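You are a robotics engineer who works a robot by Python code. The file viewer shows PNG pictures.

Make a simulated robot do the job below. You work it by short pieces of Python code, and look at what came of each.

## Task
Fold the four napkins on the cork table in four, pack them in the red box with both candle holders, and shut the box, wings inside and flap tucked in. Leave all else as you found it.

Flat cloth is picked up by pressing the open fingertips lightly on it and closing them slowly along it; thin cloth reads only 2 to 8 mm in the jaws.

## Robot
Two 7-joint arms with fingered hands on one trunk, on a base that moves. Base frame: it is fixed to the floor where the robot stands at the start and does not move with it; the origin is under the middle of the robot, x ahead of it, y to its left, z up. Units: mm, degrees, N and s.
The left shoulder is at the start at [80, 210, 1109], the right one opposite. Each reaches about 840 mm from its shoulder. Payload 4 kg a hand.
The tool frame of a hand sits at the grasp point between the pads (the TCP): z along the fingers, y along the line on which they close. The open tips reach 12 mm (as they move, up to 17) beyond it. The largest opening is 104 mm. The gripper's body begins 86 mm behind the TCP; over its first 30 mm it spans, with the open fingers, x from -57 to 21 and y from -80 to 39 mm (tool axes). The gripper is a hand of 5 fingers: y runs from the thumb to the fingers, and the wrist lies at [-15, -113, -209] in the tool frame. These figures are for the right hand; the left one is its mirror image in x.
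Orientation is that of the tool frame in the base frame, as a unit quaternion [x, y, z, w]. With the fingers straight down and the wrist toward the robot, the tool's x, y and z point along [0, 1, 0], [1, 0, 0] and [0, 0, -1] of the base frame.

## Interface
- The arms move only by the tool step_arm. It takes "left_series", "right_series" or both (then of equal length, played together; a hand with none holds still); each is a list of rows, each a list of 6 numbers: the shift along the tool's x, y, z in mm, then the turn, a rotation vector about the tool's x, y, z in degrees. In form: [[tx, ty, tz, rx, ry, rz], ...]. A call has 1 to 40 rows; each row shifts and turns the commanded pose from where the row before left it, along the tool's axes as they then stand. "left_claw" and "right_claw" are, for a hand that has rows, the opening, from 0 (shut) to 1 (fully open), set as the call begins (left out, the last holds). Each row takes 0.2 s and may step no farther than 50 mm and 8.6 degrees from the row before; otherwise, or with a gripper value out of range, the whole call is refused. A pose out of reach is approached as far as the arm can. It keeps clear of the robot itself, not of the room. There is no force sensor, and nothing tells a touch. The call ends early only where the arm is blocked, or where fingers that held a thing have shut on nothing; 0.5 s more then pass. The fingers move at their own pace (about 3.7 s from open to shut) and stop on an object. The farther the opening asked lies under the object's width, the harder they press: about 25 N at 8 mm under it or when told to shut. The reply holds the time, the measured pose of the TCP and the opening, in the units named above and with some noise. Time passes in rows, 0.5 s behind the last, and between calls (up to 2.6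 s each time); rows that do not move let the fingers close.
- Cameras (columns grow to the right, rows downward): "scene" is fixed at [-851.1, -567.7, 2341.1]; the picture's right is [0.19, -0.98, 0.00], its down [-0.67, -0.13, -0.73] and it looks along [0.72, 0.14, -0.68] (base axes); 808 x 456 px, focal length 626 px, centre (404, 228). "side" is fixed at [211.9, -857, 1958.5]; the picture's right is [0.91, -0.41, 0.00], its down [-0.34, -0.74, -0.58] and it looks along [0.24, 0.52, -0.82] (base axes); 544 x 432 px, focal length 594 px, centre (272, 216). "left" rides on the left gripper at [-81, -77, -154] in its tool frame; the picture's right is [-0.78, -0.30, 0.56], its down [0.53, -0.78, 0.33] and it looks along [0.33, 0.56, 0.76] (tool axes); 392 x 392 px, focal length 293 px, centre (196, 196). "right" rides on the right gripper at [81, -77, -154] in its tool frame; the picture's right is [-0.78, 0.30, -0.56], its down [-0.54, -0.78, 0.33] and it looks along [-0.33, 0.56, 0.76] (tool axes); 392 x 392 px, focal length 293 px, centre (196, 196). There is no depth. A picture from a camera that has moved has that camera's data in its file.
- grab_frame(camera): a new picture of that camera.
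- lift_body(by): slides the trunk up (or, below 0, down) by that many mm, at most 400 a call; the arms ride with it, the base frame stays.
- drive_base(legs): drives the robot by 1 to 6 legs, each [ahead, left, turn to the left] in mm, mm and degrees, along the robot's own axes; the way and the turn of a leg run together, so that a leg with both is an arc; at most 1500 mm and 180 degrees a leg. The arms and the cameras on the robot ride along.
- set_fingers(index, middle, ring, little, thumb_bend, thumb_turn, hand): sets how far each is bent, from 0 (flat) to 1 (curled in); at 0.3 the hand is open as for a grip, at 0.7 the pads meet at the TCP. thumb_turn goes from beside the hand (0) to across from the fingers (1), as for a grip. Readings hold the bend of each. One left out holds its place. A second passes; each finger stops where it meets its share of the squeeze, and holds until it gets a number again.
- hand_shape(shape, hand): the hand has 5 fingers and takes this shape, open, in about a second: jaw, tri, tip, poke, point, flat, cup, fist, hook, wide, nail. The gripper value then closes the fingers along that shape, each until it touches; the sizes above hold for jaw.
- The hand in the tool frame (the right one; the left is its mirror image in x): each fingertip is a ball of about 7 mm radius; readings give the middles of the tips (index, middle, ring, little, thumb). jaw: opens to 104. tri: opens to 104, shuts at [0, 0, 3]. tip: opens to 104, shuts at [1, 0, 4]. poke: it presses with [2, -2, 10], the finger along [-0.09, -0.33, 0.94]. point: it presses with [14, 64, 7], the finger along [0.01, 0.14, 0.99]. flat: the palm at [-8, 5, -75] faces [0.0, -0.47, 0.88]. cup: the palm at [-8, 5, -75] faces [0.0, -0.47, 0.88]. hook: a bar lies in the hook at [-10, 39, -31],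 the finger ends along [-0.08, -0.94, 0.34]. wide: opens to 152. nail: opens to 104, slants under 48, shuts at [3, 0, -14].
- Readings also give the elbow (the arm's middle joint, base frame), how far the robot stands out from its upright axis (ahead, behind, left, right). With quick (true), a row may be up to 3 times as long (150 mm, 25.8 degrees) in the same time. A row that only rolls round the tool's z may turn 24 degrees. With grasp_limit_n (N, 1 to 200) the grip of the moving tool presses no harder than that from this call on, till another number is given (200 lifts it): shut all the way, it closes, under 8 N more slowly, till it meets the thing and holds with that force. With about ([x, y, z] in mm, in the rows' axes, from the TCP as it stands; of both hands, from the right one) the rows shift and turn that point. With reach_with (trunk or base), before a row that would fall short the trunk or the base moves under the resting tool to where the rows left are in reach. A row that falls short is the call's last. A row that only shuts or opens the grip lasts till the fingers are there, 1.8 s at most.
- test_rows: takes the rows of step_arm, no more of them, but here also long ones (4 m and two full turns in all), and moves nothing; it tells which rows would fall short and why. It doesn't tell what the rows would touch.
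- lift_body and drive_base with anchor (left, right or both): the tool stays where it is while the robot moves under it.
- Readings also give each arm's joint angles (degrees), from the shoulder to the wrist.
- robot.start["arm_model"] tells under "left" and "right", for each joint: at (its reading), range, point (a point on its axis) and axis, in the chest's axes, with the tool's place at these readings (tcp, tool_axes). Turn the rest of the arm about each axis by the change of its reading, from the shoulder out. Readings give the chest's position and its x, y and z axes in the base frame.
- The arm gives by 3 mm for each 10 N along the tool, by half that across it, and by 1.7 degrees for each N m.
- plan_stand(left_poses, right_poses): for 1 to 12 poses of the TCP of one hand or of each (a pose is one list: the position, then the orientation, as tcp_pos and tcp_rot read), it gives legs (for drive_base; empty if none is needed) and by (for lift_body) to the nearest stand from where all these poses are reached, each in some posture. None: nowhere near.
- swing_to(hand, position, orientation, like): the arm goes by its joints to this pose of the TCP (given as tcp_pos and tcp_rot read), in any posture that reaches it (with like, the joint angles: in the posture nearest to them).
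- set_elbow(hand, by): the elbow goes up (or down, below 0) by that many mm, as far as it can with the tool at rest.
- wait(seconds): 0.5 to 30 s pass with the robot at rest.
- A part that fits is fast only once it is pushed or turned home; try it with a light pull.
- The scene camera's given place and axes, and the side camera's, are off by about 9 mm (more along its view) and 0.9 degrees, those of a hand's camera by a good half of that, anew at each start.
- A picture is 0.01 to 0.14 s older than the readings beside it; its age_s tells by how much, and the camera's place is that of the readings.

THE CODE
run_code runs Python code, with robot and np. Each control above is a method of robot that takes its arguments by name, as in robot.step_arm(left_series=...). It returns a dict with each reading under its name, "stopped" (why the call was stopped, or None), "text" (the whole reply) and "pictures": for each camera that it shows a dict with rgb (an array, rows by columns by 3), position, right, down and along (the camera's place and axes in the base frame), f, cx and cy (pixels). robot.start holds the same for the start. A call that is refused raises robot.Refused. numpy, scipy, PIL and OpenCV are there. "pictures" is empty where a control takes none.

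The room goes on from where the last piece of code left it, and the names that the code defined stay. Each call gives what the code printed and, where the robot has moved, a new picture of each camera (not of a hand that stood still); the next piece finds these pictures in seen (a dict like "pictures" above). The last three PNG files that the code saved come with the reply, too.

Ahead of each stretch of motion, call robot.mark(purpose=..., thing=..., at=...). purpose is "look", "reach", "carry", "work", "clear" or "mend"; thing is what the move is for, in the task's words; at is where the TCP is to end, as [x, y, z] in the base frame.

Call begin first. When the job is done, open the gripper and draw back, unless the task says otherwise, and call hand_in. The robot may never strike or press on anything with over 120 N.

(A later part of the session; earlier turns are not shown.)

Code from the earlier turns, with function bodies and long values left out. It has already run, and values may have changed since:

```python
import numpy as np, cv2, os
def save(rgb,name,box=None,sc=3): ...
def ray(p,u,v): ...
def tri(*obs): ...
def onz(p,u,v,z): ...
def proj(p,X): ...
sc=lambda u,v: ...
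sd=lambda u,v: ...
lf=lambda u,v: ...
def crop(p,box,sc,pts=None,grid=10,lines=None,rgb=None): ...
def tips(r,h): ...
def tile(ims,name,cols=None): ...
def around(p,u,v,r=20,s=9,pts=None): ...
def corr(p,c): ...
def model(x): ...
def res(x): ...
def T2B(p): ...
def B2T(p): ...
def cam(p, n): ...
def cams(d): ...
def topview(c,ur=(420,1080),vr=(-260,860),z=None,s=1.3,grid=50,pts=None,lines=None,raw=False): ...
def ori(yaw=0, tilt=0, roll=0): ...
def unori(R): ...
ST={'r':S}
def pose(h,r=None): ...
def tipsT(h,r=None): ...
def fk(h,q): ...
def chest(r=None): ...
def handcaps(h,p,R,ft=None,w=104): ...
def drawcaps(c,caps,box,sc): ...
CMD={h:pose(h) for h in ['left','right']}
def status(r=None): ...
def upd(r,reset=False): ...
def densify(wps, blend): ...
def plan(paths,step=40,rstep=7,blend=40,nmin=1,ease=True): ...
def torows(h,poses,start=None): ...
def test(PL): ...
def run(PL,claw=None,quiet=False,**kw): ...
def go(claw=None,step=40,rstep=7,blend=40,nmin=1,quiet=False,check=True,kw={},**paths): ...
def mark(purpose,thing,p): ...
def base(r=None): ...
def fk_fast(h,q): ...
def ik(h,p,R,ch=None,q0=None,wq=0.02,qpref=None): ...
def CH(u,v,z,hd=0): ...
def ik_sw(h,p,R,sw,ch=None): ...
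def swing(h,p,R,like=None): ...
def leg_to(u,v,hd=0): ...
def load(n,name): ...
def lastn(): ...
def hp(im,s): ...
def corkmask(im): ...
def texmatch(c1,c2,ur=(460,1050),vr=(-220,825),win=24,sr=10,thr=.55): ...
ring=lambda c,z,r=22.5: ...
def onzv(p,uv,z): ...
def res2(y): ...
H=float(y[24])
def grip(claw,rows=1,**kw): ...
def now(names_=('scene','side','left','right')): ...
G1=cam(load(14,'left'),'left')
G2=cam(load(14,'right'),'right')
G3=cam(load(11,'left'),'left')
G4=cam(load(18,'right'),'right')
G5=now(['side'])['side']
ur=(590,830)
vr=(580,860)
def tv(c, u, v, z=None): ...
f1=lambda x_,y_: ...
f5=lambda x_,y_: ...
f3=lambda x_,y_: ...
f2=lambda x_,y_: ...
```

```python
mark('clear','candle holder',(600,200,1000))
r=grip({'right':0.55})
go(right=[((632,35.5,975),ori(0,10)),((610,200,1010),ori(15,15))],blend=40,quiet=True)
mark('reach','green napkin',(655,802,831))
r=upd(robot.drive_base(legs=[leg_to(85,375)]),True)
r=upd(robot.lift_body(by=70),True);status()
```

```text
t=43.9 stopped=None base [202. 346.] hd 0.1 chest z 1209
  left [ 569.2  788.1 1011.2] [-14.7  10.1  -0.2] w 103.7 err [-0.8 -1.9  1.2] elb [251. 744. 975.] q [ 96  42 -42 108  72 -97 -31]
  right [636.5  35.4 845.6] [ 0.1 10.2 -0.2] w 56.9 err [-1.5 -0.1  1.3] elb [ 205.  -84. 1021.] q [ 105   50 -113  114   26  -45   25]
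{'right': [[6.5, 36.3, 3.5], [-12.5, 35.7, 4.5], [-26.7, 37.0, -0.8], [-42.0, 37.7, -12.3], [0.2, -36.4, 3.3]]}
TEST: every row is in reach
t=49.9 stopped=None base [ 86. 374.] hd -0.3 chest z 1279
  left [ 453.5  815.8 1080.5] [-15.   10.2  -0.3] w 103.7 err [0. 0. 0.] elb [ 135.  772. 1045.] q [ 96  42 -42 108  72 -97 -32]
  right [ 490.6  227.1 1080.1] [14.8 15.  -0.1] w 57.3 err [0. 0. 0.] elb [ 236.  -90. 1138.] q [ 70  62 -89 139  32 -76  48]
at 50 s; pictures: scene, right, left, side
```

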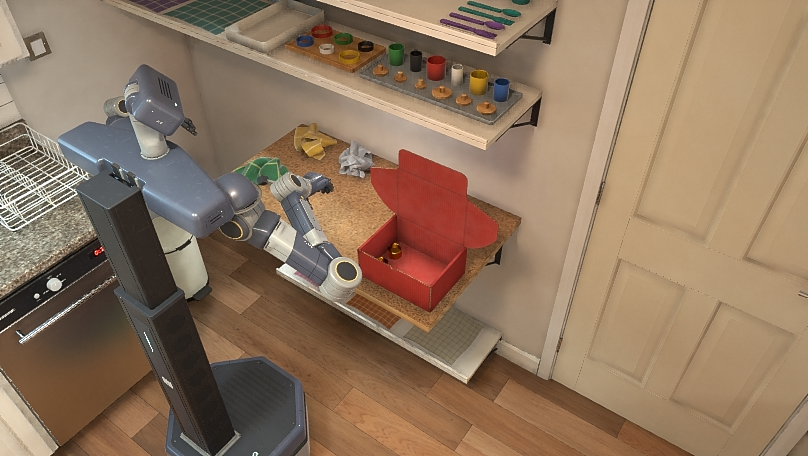

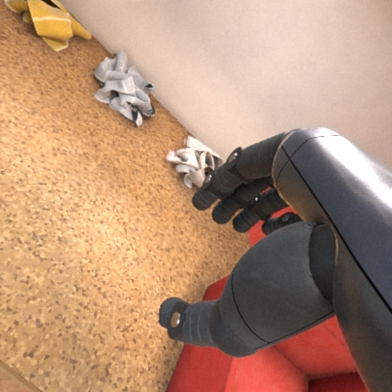

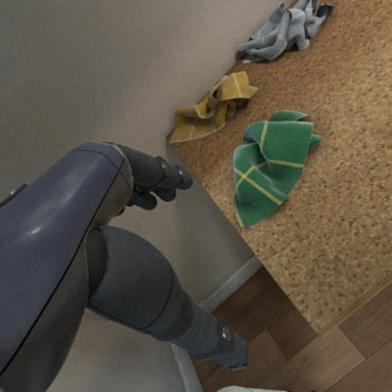

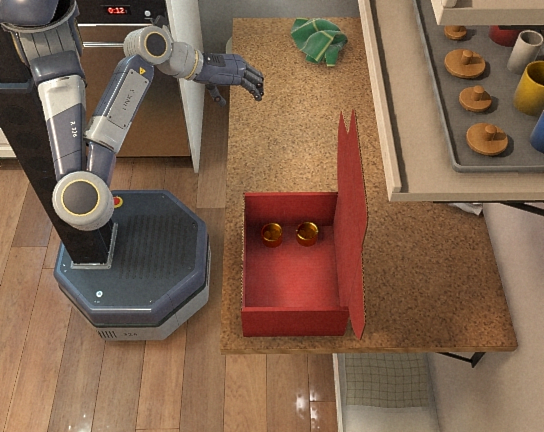

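```python
def look(h,box=(90,110,310,380),s=4,pts=(),lines=None,c=None):
    c=c or now([h])[h];return crop(c,box,s,list(tipsT(h))+list(pts),20,lines)
RG=ori(-18,0);pG=np.array([650.5,801,H+10.5])
go(left=[((630,803,900),RG),(pG+[0,0,28],RG)],claw={'left':36/104},blend=40)
print(ST['r']['left_fingertips'])
Cn=now(['left','side'])
tt=tipsT('left')-[0,0,28+7]
tile([look('left',(110,110,392,392),3.5,tt,c=Cn['left']),topview(Cn['left'],(570,760),(690,860),s=5,pts=tt,grid=20)],'a.png')
```

```text
TEST: every row is in reach
t=52.4 stopped=None base [ 86. 374.] hd -0.3 chest z 1279
  left [650.  801.5 858. ] [-18.1   0.1  -0. ] w 37.0 err [-0.5  0.5  0.2] elb [ 255.  769. 1057.] q [ 60  45 -52  58  58 -60 -43]
  right [ 490.3  227.3 1080.6] [14.9 15.  -0.1] w 57.3 err [-0.3  0.2  0.5] elb [ 236.  -90. 1138.] q [ 70  62 -89 139  33 -76  48]
[[-5.7, 25.7, 4.6], [10.9, 25.2, 2.7], [26.4, 25.9, 0.3], [42.0, 27.1, -11.7], [0.2, -25.6, 3.2]]
at 52 s; pictures: scene, left, side, a.png
```

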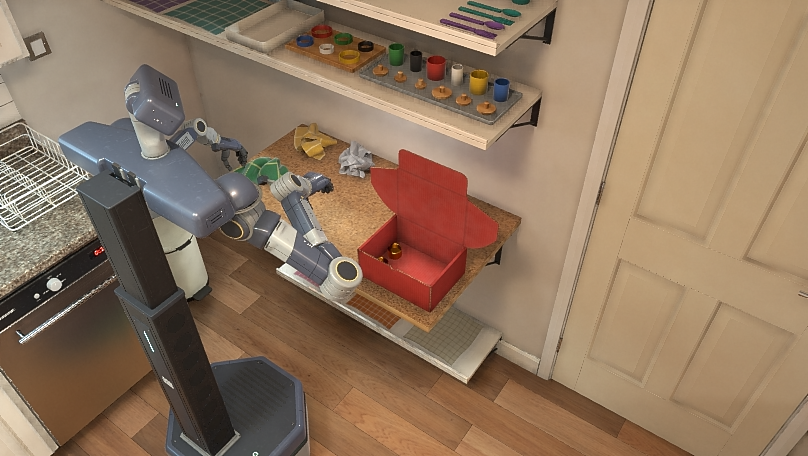

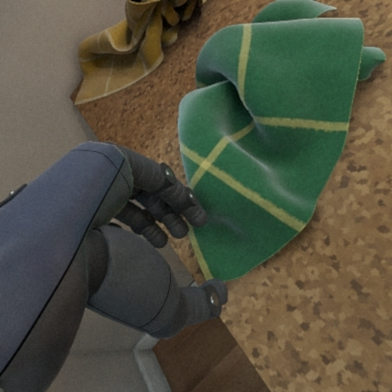

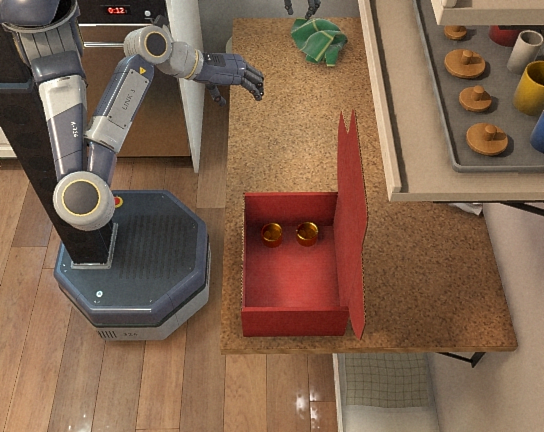

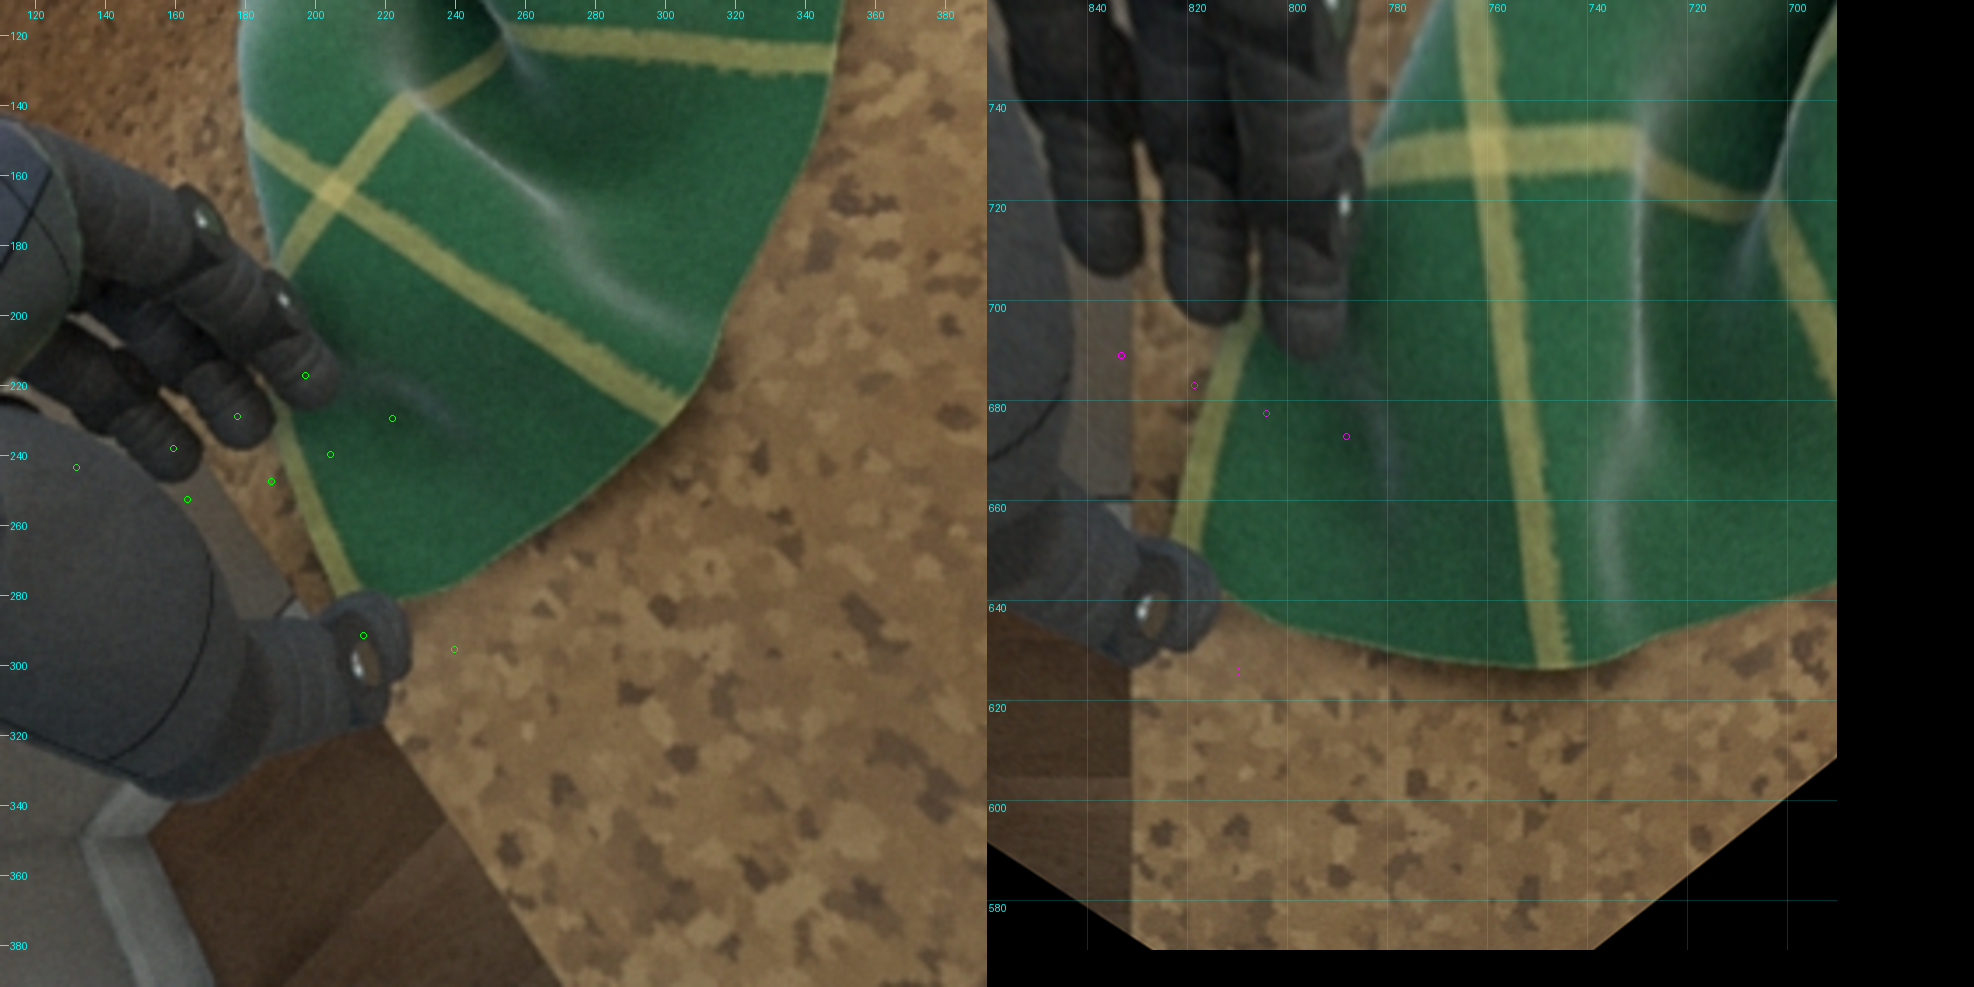

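```python
pG=np.array([650.5,798.5,H+10.2])
go(left=[(pG,RG)],step=12,nmin=4)
a=look('left',(130,160,300,340),4.5)
r=grip({'left':0},grasp_limit_n=15)
b=look('left',(130,160,300,340),4.5)
tile([a,b],'a.png')
```

```text
TEST: every row is in reach
t=53.6 stopped=None base [ 86. 374.] hd -0.3 chest z 1279
  left [650.7 798.7 832.3] [-18.1   0.1  -0. ] w 37.2 err [0.2 0.2 2.8] elb [ 257.  761. 1052.] q [ 58  43 -52  54  58 -56 -46]
  right [ 490.   226.7 1080.8] [14.9 15.1 -0.1] w 57.3 err [-0.6 -0.4  0.7] elb [ 236.  -90. 1138.] q [ 70  62 -89 139  32 -76  48]
t=55.9 stopped=None base [ 86. 374.] hd -0.4 chest z 1279
  left [651.3 799.6 832.2] [-18.    0.    0.1] w 0.0 err [0.8 1.1 2.7] elb [ 258.  761. 1052.] q [ 58  43 -52  53  58 -56 -46]
  right [ 490.9  227.1 1080.2] [14.8 15.  -0.1] w 57.3 err [ 0.4 -0.1  0.1] elb [ 236.  -90. 1138.] q [ 70  62 -89 139  33 -76  48]
{'left': [[-6.9, 1.8, 3.5], [11.1, 10.9, 2.3], [27.0, 3.0, 1.4], [41.9, 5.4, -12.3], [3.1, 2.8, 0.6]]}
at 56 s; pictures: scene, left, side, a.png
```

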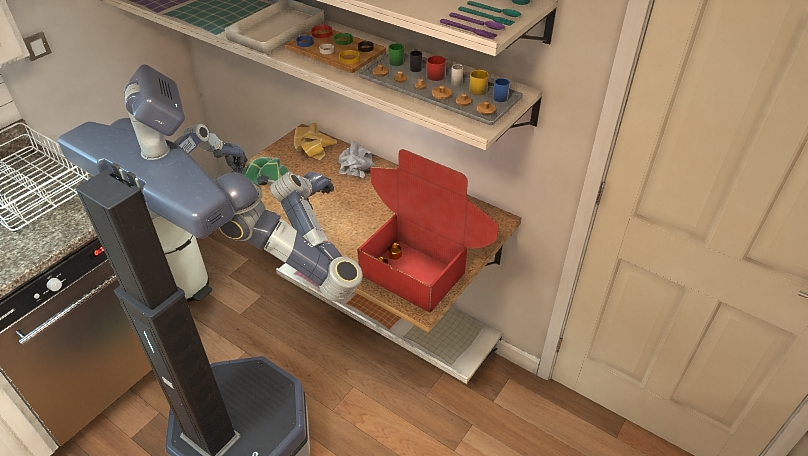

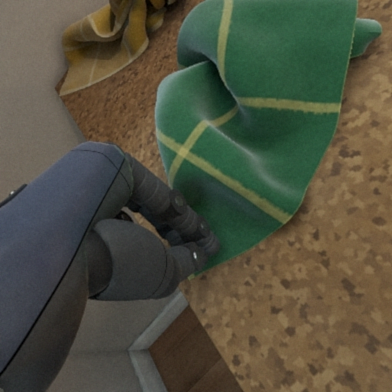

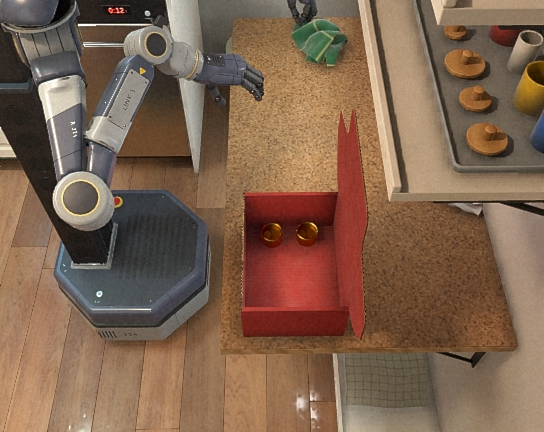

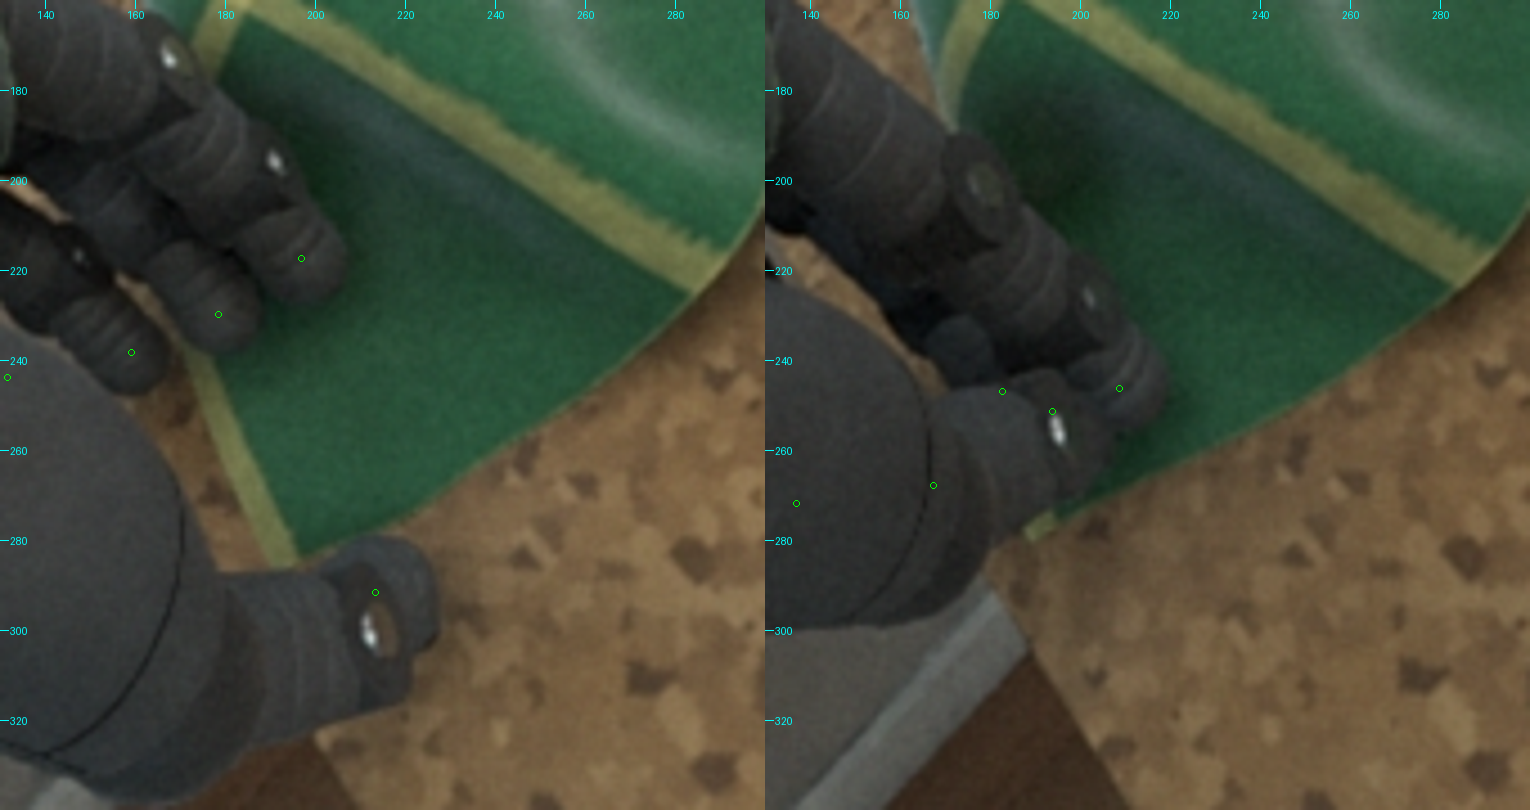

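```python
mark('mend','green napkin',(668,793,827))
pG=np.array([669,792,H+7.5])
go(left=[((655,797,H+22),RG),(pG+[0,0,16],RG)],claw={'left':44/104},step=8,nmin=6,quiet=True,blend=5)
go(left=[(pG,RG)],step=6,nmin=4)
print(ST['r']['left_fingertips'])
a=look('left',(130,160,300,340),4.5)
r=grip({'left':0.2},grasp_limit_n=7)
b=look('left',(130,160,300,340),4.5)
tile([a,b],'a.png')
```

```text
TEST: every row is in reach
TEST: every row is in reach
t=59.0 stopped=None base [ 86. 374.] hd -0.3 chest z 1279
  left [669.9 791.7 832.4] [-18.1   0.3   0. ] w 43.0 err [ 0.9 -0.3  5.6] elb [ 276.  761. 1059.] q [ 54  45 -50  49  59 -55 -46]
  right [ 490.   226.1 1080.3] [14.8 15.  -0.1] w 57.3 err [-0.5 -1.   0.2] elb [ 236.  -90. 1138.] q [ 70  62 -89 139  32 -76  48]
[[-5.4, 27.4, 3.8], [11.2, 29.3, 3.8], [27.2, 30.2, -0.2], [42.1, 32.6, -12.6], [-0.2, -30.0, 2.8]]
t=60.9 stopped=None base [ 86. 374.] hd -0.4 chest z 1279
  left [672.  791.1 832.2] [-18.    0.7   0.1] w 23.5 err [ 3.  -0.9  5.4] elb [ 276.  759. 1058.] q [ 54  45 -50  49  59 -54 -46]
  right [ 490.5  226.2 1080.4] [14.8 15.  -0.1] w 57.3 err [-0.  -0.9  0.3] elb [ 236.  -90. 1138.] q [ 70  62 -89 139  33 -76  48]
{'left': [[-5.7, 22.0, 4.7], [11.9, 17.4, 3.5], [27.4, 14.5, 1.2], [43.1, 17.1, -12.4], [-0.6, -9.4, 1.0]]}
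at 61 s; pictures: scene, left, side, a.png
```

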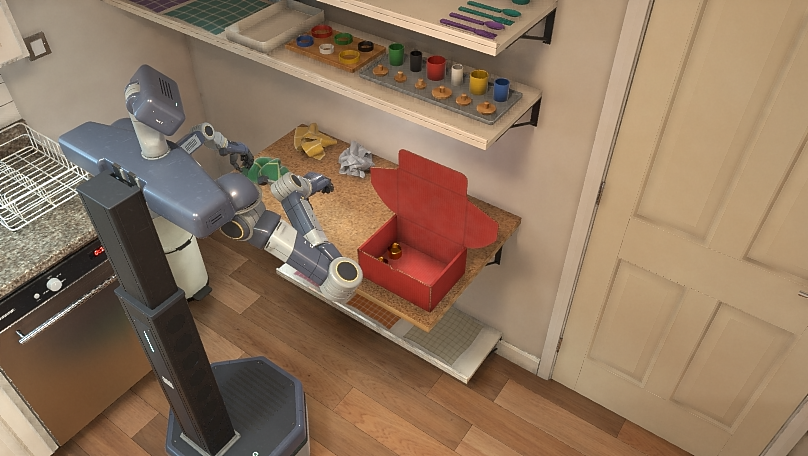

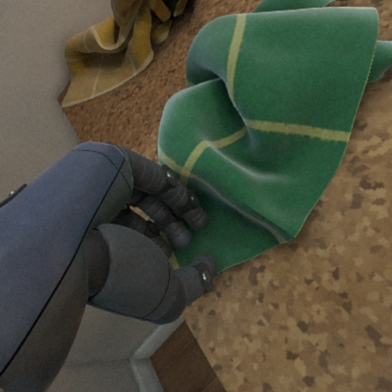

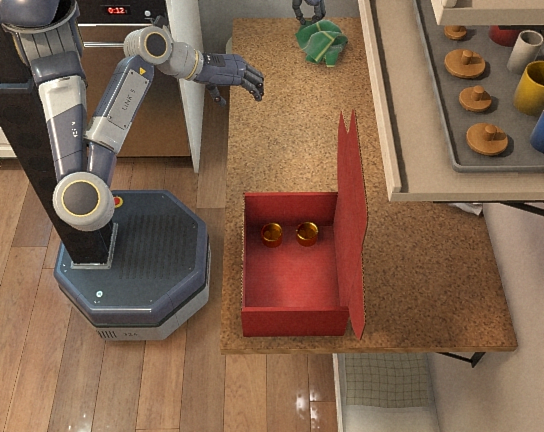

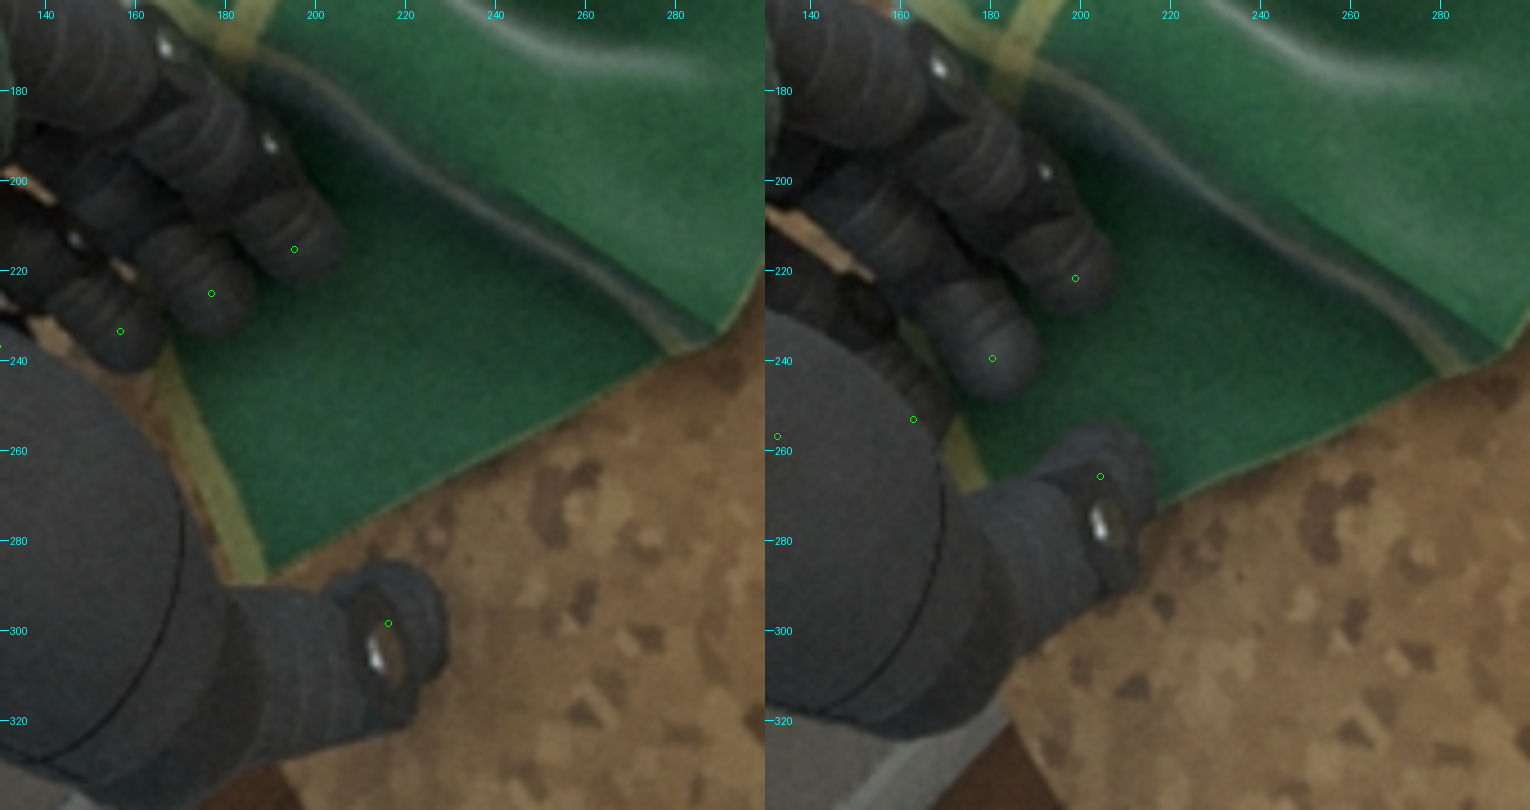

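```python
p,R=CMD['left']
c0=now(['left'])['left']
go(left=[(np.array([p[0]+1,p[1]-.5,832.0]),R)],step=2,nmin=3,check=False)
c1=now(['left'])['left'];print(ST['r']['left_fingertips'])
r=grip({'left':0.1},grasp_limit_n=7)
c2=now(['left'])['left']
tile([topview(c,(630,760),(720,835),s=5,grid=20,z=821) for c in (c0,c1,c2)],'a.png')
```

```text
STOPPED stopped in row 3 (left hand): the held thing left the tool; the commanded pose is now the measured one
t=62.3 stopped=stopped in row 3 (left hand): the held thing left the tool; the commanded pose is now the measured one base [ 86. 374.] hd -0.3 chest z 1279
  left [671.1 792.1 832.9] [-18.1   0.4  -0. ] w 18.7 err [1.1 0.6 0.9] elb [ 275.  760. 1059.] q [ 54  45 -50  50  59 -55 -46]
  right [ 490.7  227.3 1080.5] [14.9 15.  -0.1] w 57.3 err [0.1 0.2 0.4] elb [ 236.  -90. 1138.] q [ 70  62 -89 139  33 -76  48]
[[-6.1, 14.4, 4.5], [10.8, 18.4, 4.4], [26.5, 17.6, 1.1], [42.9, 20.2, -10.6], [-0.4, -17.7, 2.7]]
t=63.2 stopped=None base [ 86. 374.] hd -0.3 chest z 1279
  left [671.5 791.7 833.2] [-18.1   0.4  -0. ] w 9.7 err [ 0.4 -0.4  0.3] elb [ 275.  760. 1059.] q [ 54  45 -50  50  59 -55 -45]
  right [ 490.7  226.9 1080.4] [14.8 15.  -0.1] w 57.3 err [ 0.1 -0.2  0.3] elb [ 236.  -90. 1138.] q [ 70  62 -89 139  33 -76  48]
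{'left': [[-6.4, 11.9, 4.4], [11.2, 13.1, 3.7], [27.2, 10.5, -0.1], [41.9, 12.4, -12.3], [0.7, -11.4, 3.3]]}
at 63 s; pictures: scene, left, side, a.png
```

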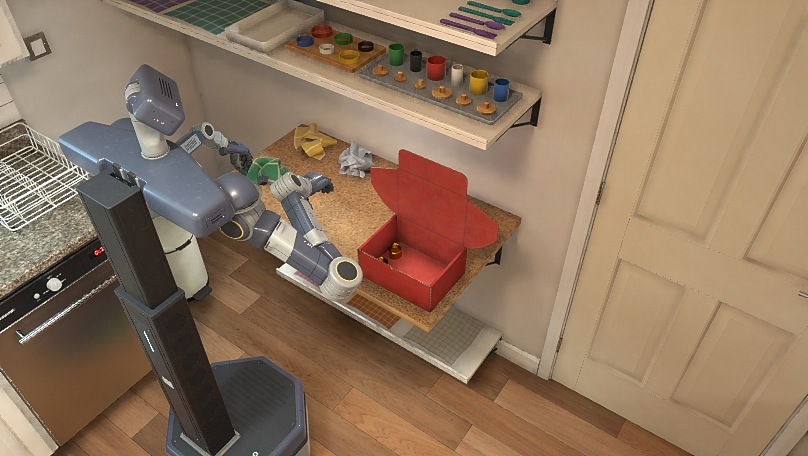

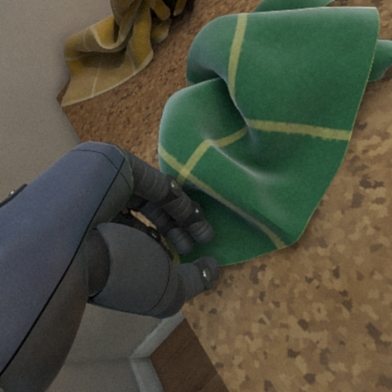

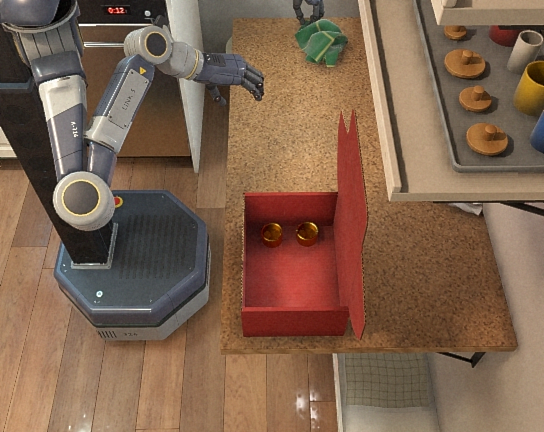

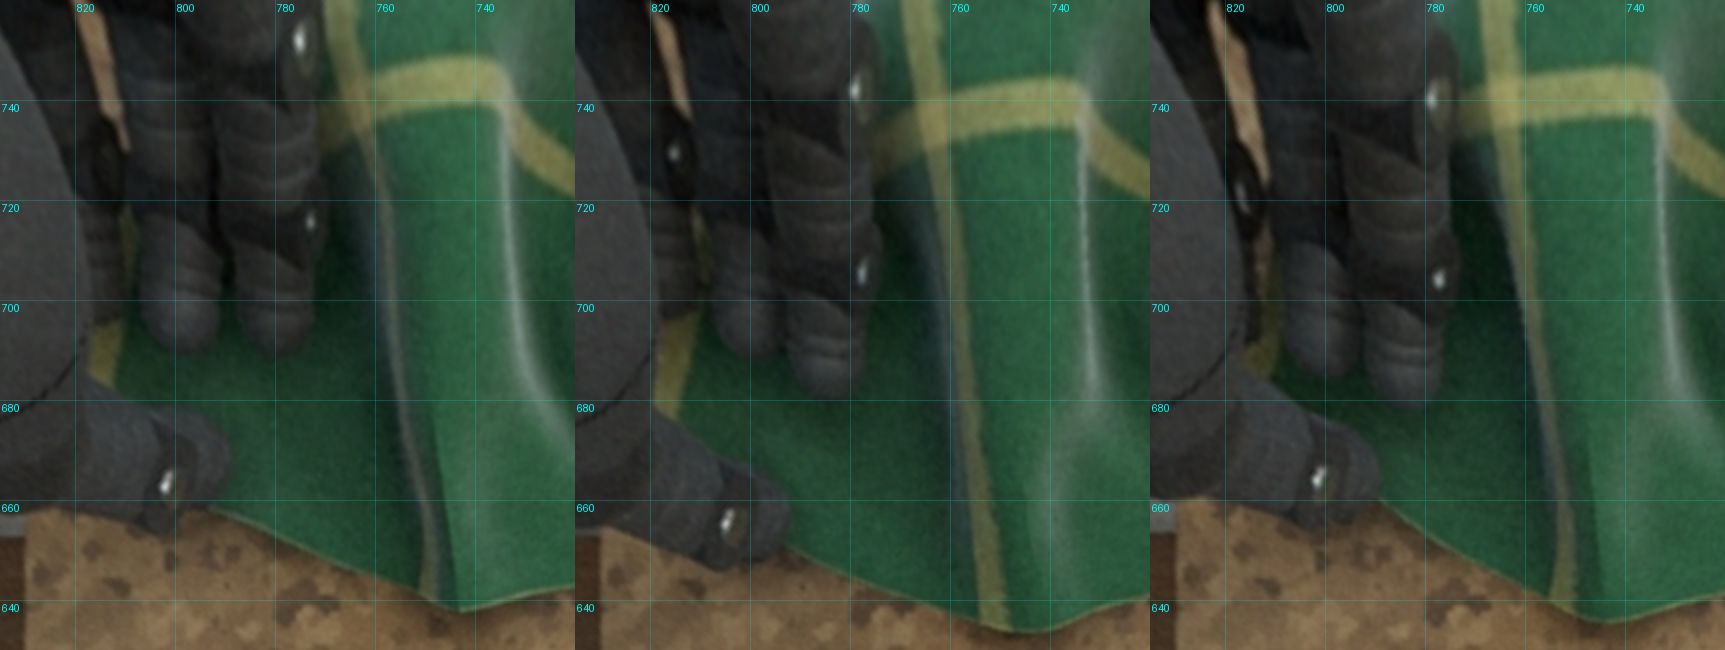

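```python
r=grip({'left':0},grasp_limit_n=7)
a=look('left',(130,160,300,340),4.5)
p,R=CMD['left']
go(left=[(p+[-3,-3,25],R)],step=10,nmin=3,check=False)
print(ST['r']['left_fingertips'])
b=look('left',(130,160,300,340),4.5)
tile([a,b],'a.png')
```

```text
t=64.9 stopped=None base [ 86. 374.] hd -0.3 chest z 1279
  left [671.4 791.7 833.3] [-18.1   0.4  -0. ] w 0.0 err [ 0.3 -0.4  0.4] elb [ 275.  760. 1059.] q [ 54  45 -50  50  59 -55 -45]
  right [ 490.7  226.9 1080.4] [14.8 15.  -0.1] w 57.3 err [ 0.1 -0.2  0.3] elb [ 236.  -90. 1138.] q [ 70  62 -89 139  33 -76  48]
{'left': [[-7.3, 2.9, 4.7], [10.8, 0.4, 4.5], [26.6, -1.0, 0.7], [41.7, 1.8, -11.7], [1.2, -3.6, 4.4]]}
t=66.3 stopped=None base [ 86. 374.] hd -0.3 chest z 1279
  left [668.2 789.1 858. ] [-18.1   0.4  -0. ] w 0.0 err [ 0.1 -0.   0.1] elb [ 270.  764. 1059.] q [ 56  46 -50  55  57 -58 -42]
  right [ 490.7  226.9 1080.4] [14.8 15.  -0.1] w 57.3 err [ 0.1 -0.2  0.3] elb [ 236.  -90. 1138.] q [ 70  62 -89 139  33 -76  48]
[[-6.1, 5.5, 5.3], [11.5, 3.0, 3.6], [26.3, 3.0, 1.0], [42.3, 6.5, -12.2], [0.4, -5.1, 3.1]]
at 66 s; pictures: scene, left, side, a.png
```

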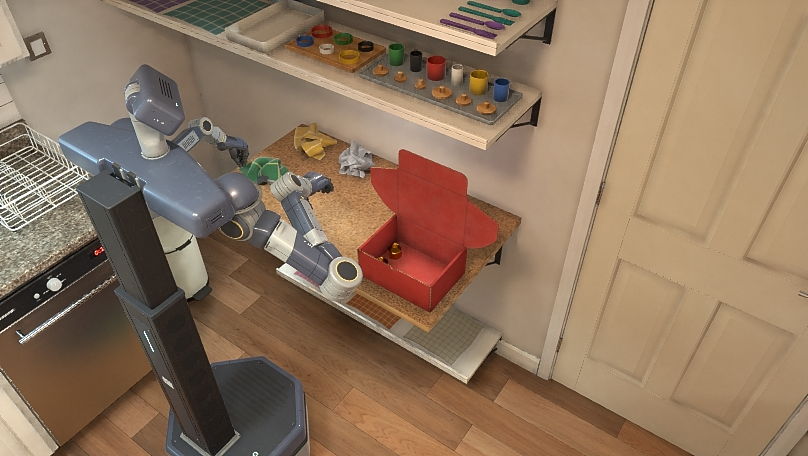

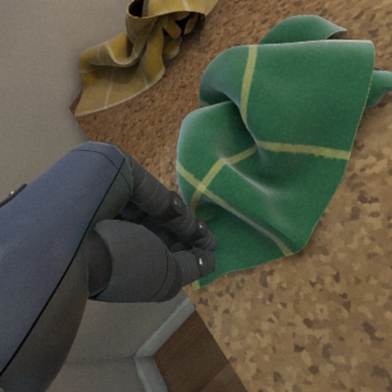

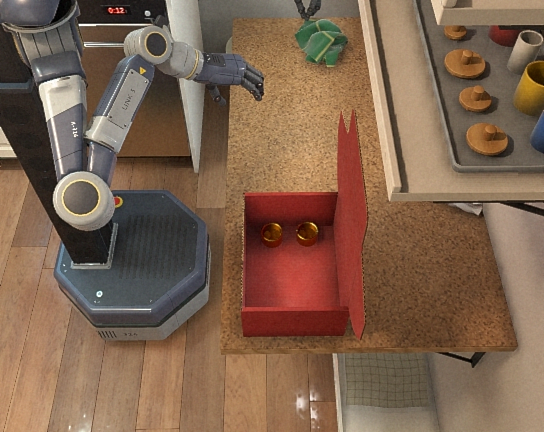

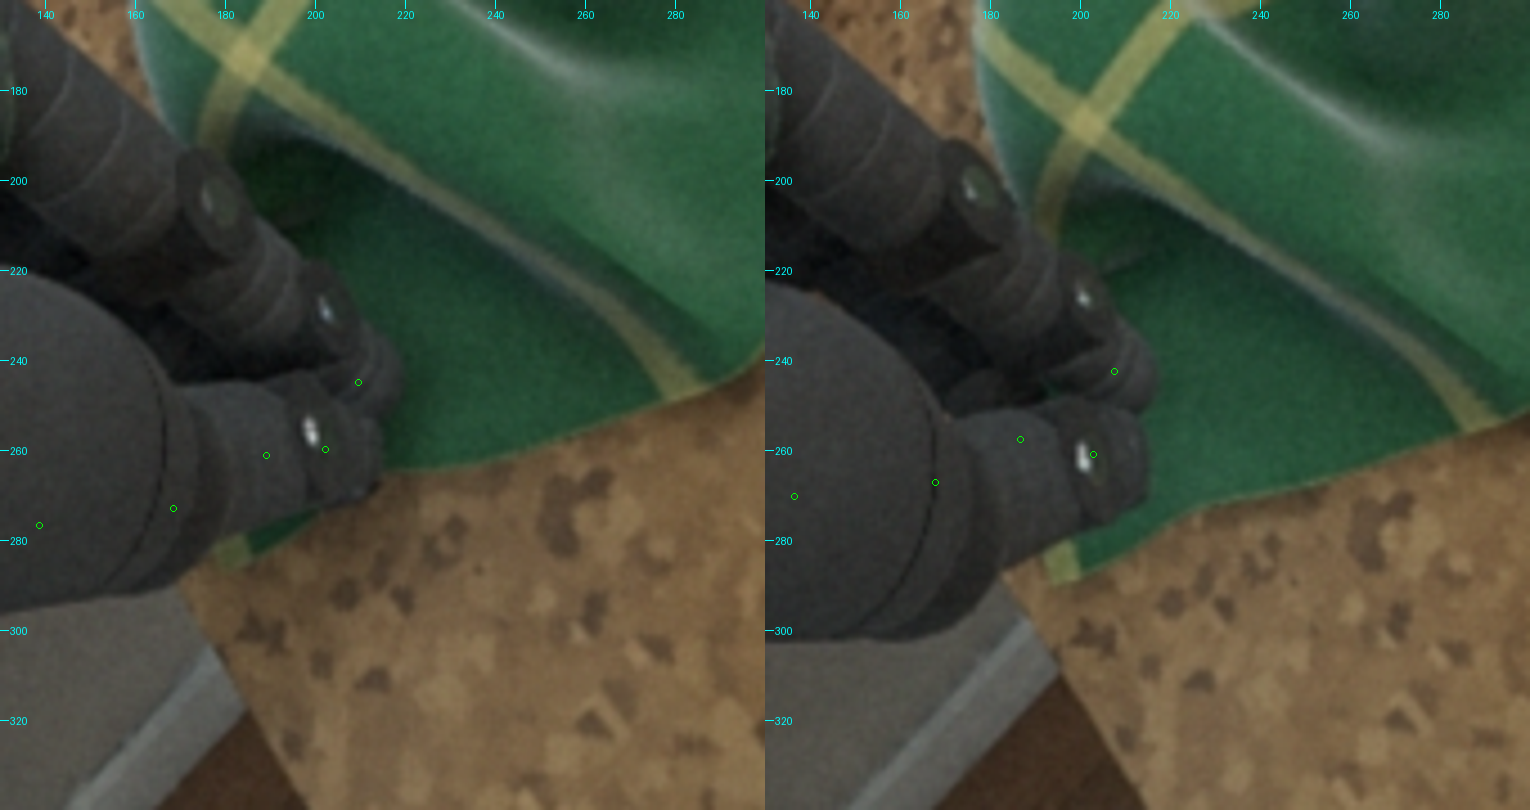

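```python
Cn=now(['left','side'])
tile([topview(Cn['left'],(600,800),(690,850),s=5,grid=20,z=821),topview(Cn['side'],(600,800),(690,850),s=5,grid=20,z=821)],'a.png')
```

```text
at 68 s; pictures: a.png
```

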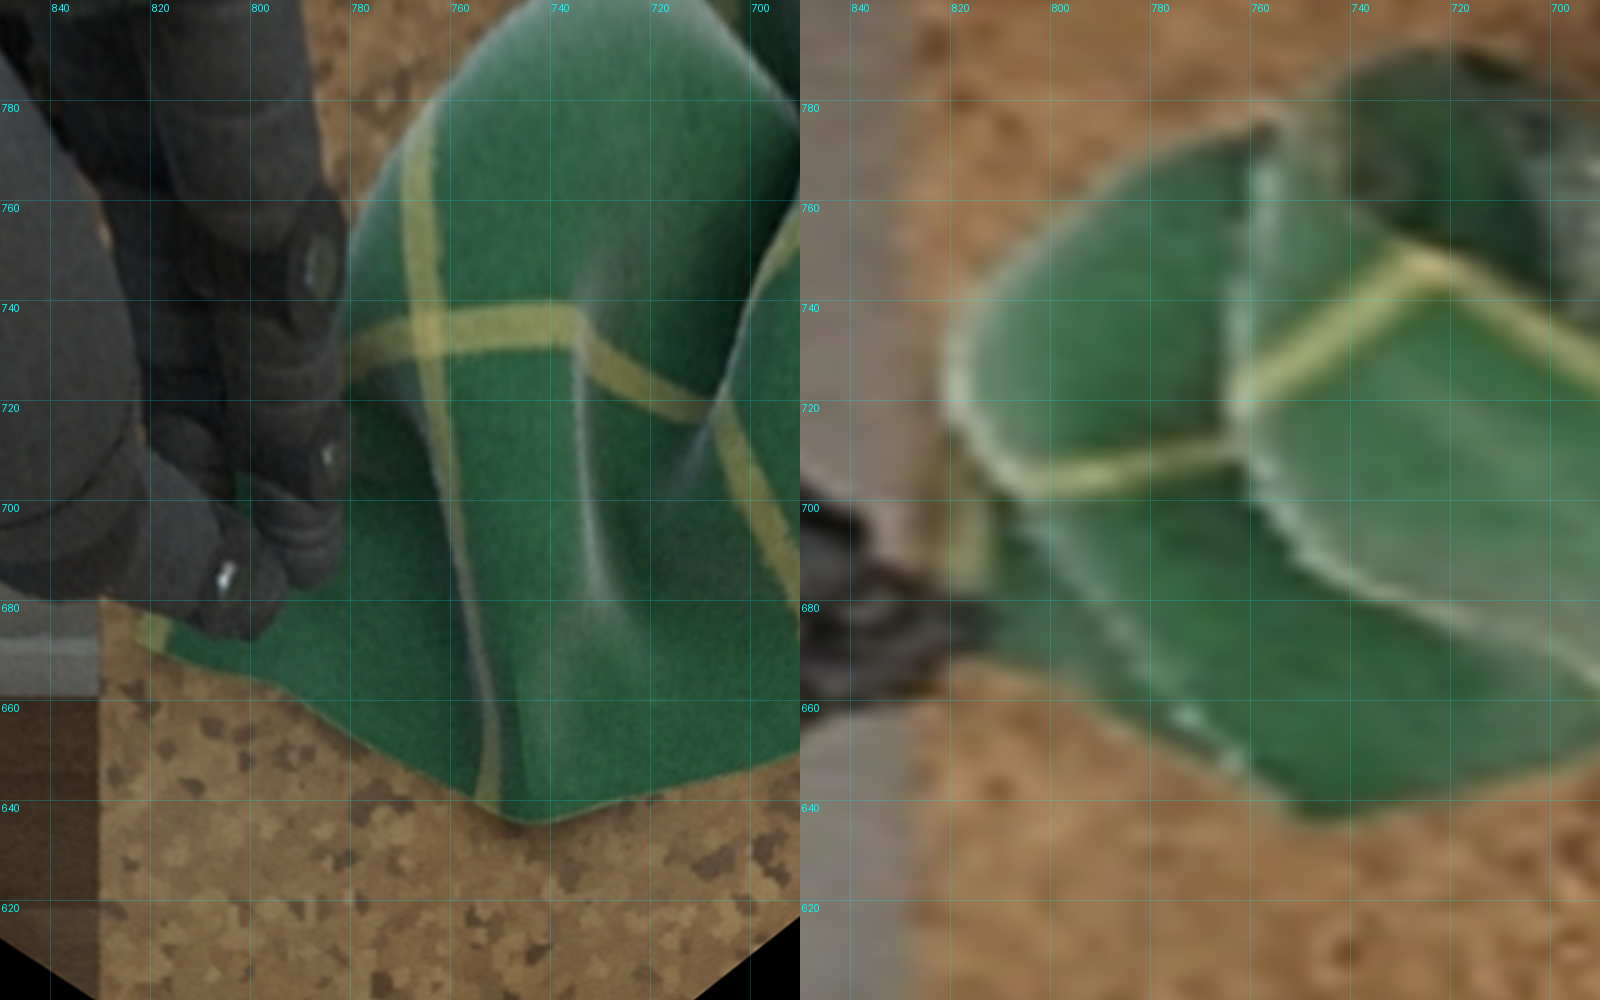

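```python
RG=ori(-40,0);pG=np.array([733,664,853])
mark('reach','green napkin',pG)
go(left=[((675,780,905),ori(-22,0)),(pG+[0,0,50],RG)],claw={'left':56/104},blend=30,kw=dict(grasp_limit_n=15))
Cn=now(['left','side'])
tt=tipsT('left')-[0,0,50]
tile([look('left',(110,110,392,392),3.3,tt,c=Cn['left']),crop(Cn['side'],(270,0,380,90),8,tt)],'a.png')
```

```text
TEST: every row is in reach
t=70.3 stopped=None base [ 86. 374.] hd -0.3 chest z 1278
  left [733.7 664.3 903.7] [-40.    0.4   0. ] w 55.2 err [0.7 0.3 0.7] elb [ 353.  742. 1101.] q [ 37  56 -49  45  67 -64 -51]
  right [ 490.7  226.8 1080.4] [14.8 15.  -0.1] w 57.3 err [ 0.1 -0.3  0.3] elb [ 236.  -90. 1138.] q [ 70  62 -89 140  33 -76  48]
at 70 s; pictures: scene, left, side, a.png
```

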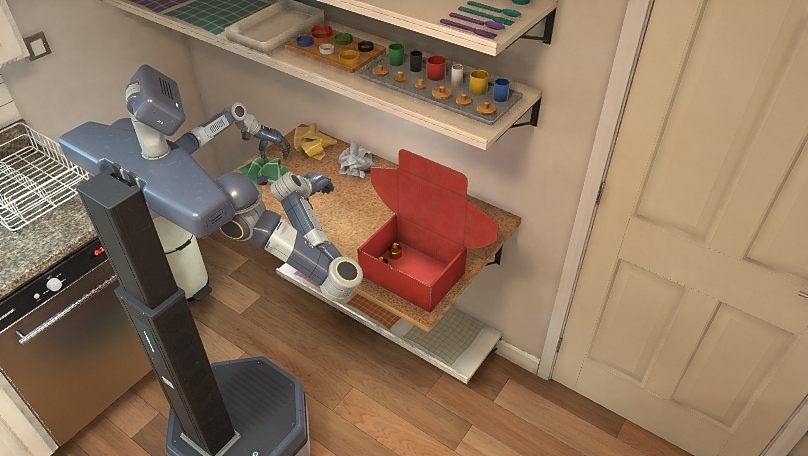

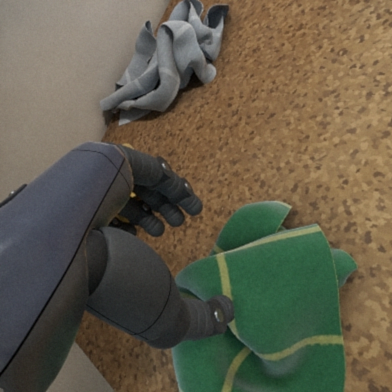

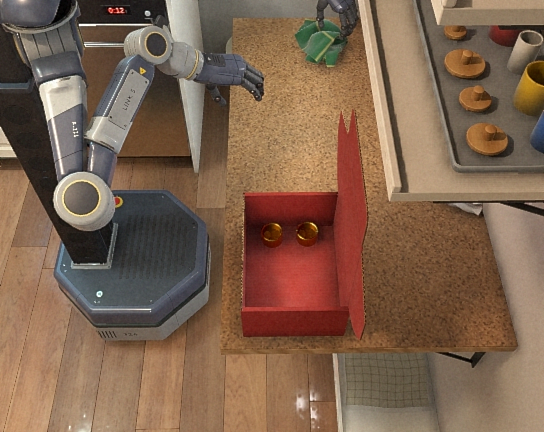

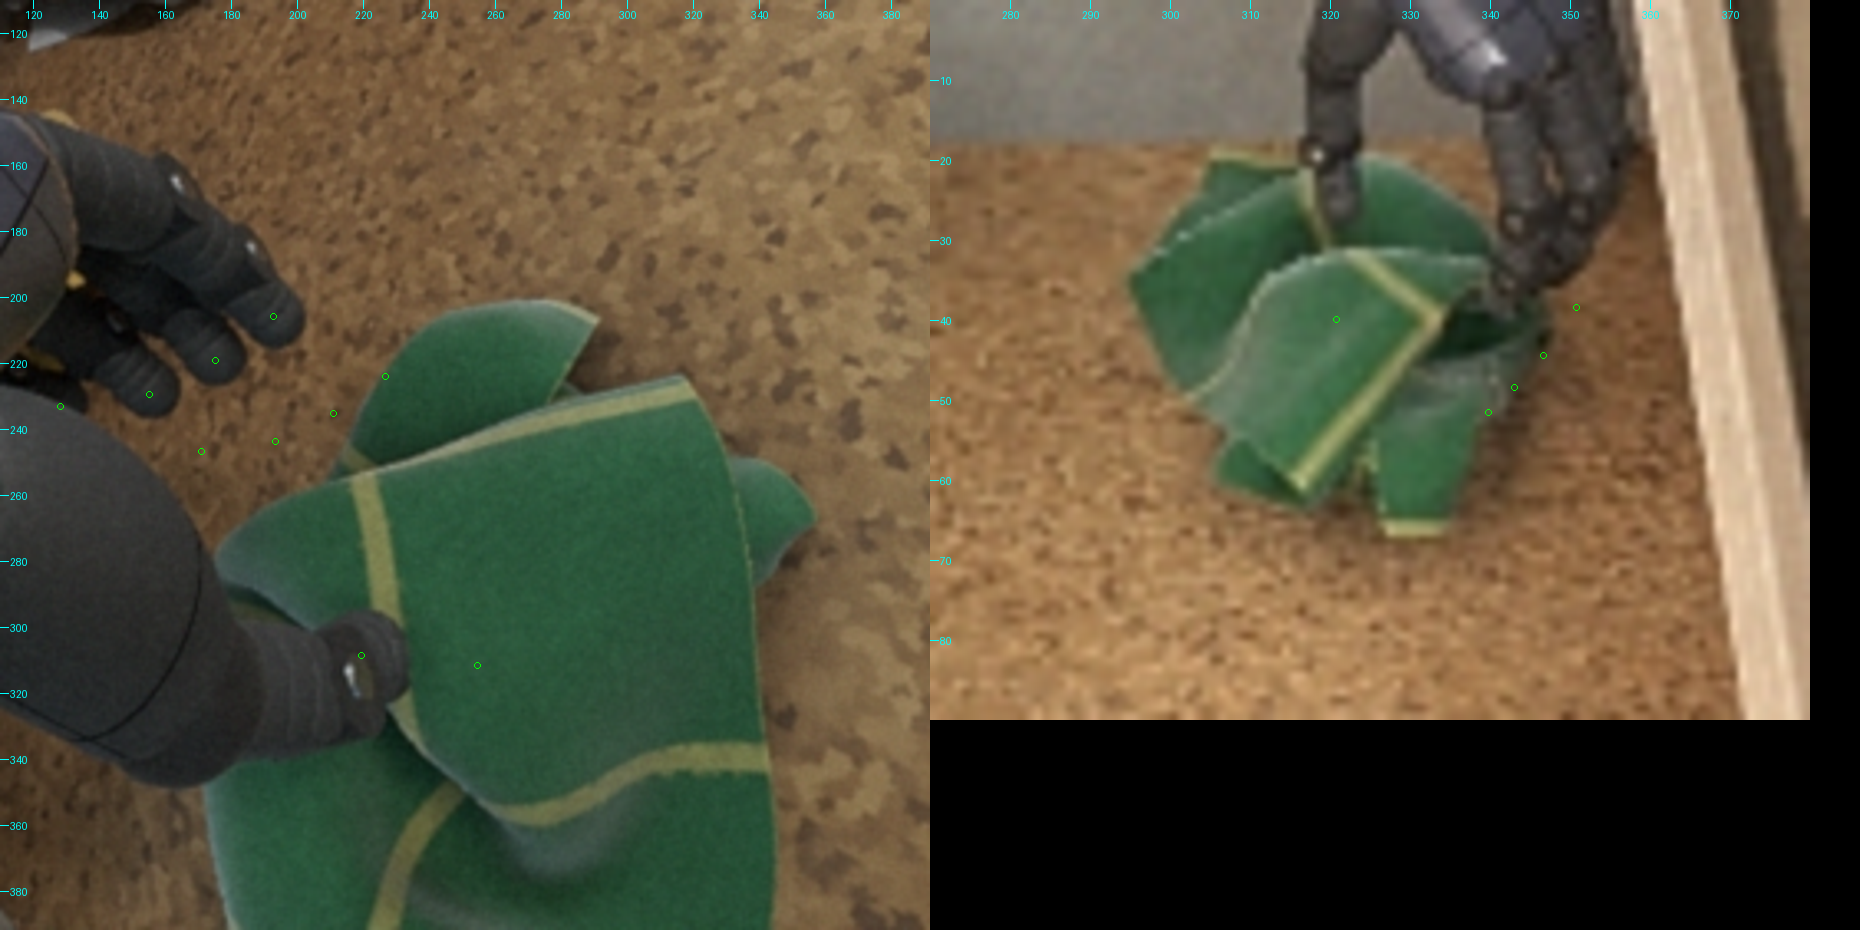

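```python
RG=ori(-40,-5);pG=np.array([733,662,853])
go(left=[(pG,RG)],step=18,quiet=True)
a=look('left',(130,160,340,370),3.2)
r=grip({'left':0},grasp_limit_n=15)
b=look('left',(130,160,340,370),3.2)
mark('work','green napkin',(600,480,1190))
go(left=[(pG+[-10,-10,70],ori(-40,0))],step=20)
print(ST['r']['left_fingertips'])
c=look('left',(130,160,340,370),3.2)
tile([a,b,c],'a.png')
```

```text
TEST: every row is in reach
t=74.9 stopped=None base [ 86. 374.] hd -0.3 chest z 1278
  left [733.6 662.3 852.8] [-40.1  -5.    0.1] w 0.0 err [ 0.6  0.3 -0.2] elb [ 369.  723. 1103.] q [ 31  57 -50  34  66 -60 -54]
  right [ 490.7  226.6 1080.4] [14.8 15.  -0.1] w 57.3 err [ 0.1 -0.5  0.3] elb [ 236.  -90. 1138.] q [ 70  62 -89 140  33 -76  48]
{'left': [[-2.3, 3.2, 3.0], [10.9, 2.2, 4.4], [27.9, 0.1, -0.1], [43.2, 1.8, -12.4], [1.2, -10.2, 3.9]]}
TEST: every row is in reach
t=76.5 stopped=None base [ 86. 374.] hd -0.3 chest z 1279
  left [723.2 652.5 923.4] [-40.   -0.2  -0.2] w 0.0 err [0.2 0.5 0.4] elb [ 345.  747. 1099.] q [ 39  56 -51  52  65 -66 -45]
  right [ 490.7  226.8 1080.3] [14.8 15.  -0.1] w 57.3 err [ 0.2 -0.4  0.2] elb [ 236.  -90. 1138.] q [ 70  62 -89 139  32 -76  48]
[[-1.8, 2.2, 4.2], [12.6, 1.5, 4.5], [27.9, 0.1, -0.1], [43.2, 1.8, -12.4], [1.2, -10.2, 3.9]]
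at 77 s; pictures: scene, left, side
```

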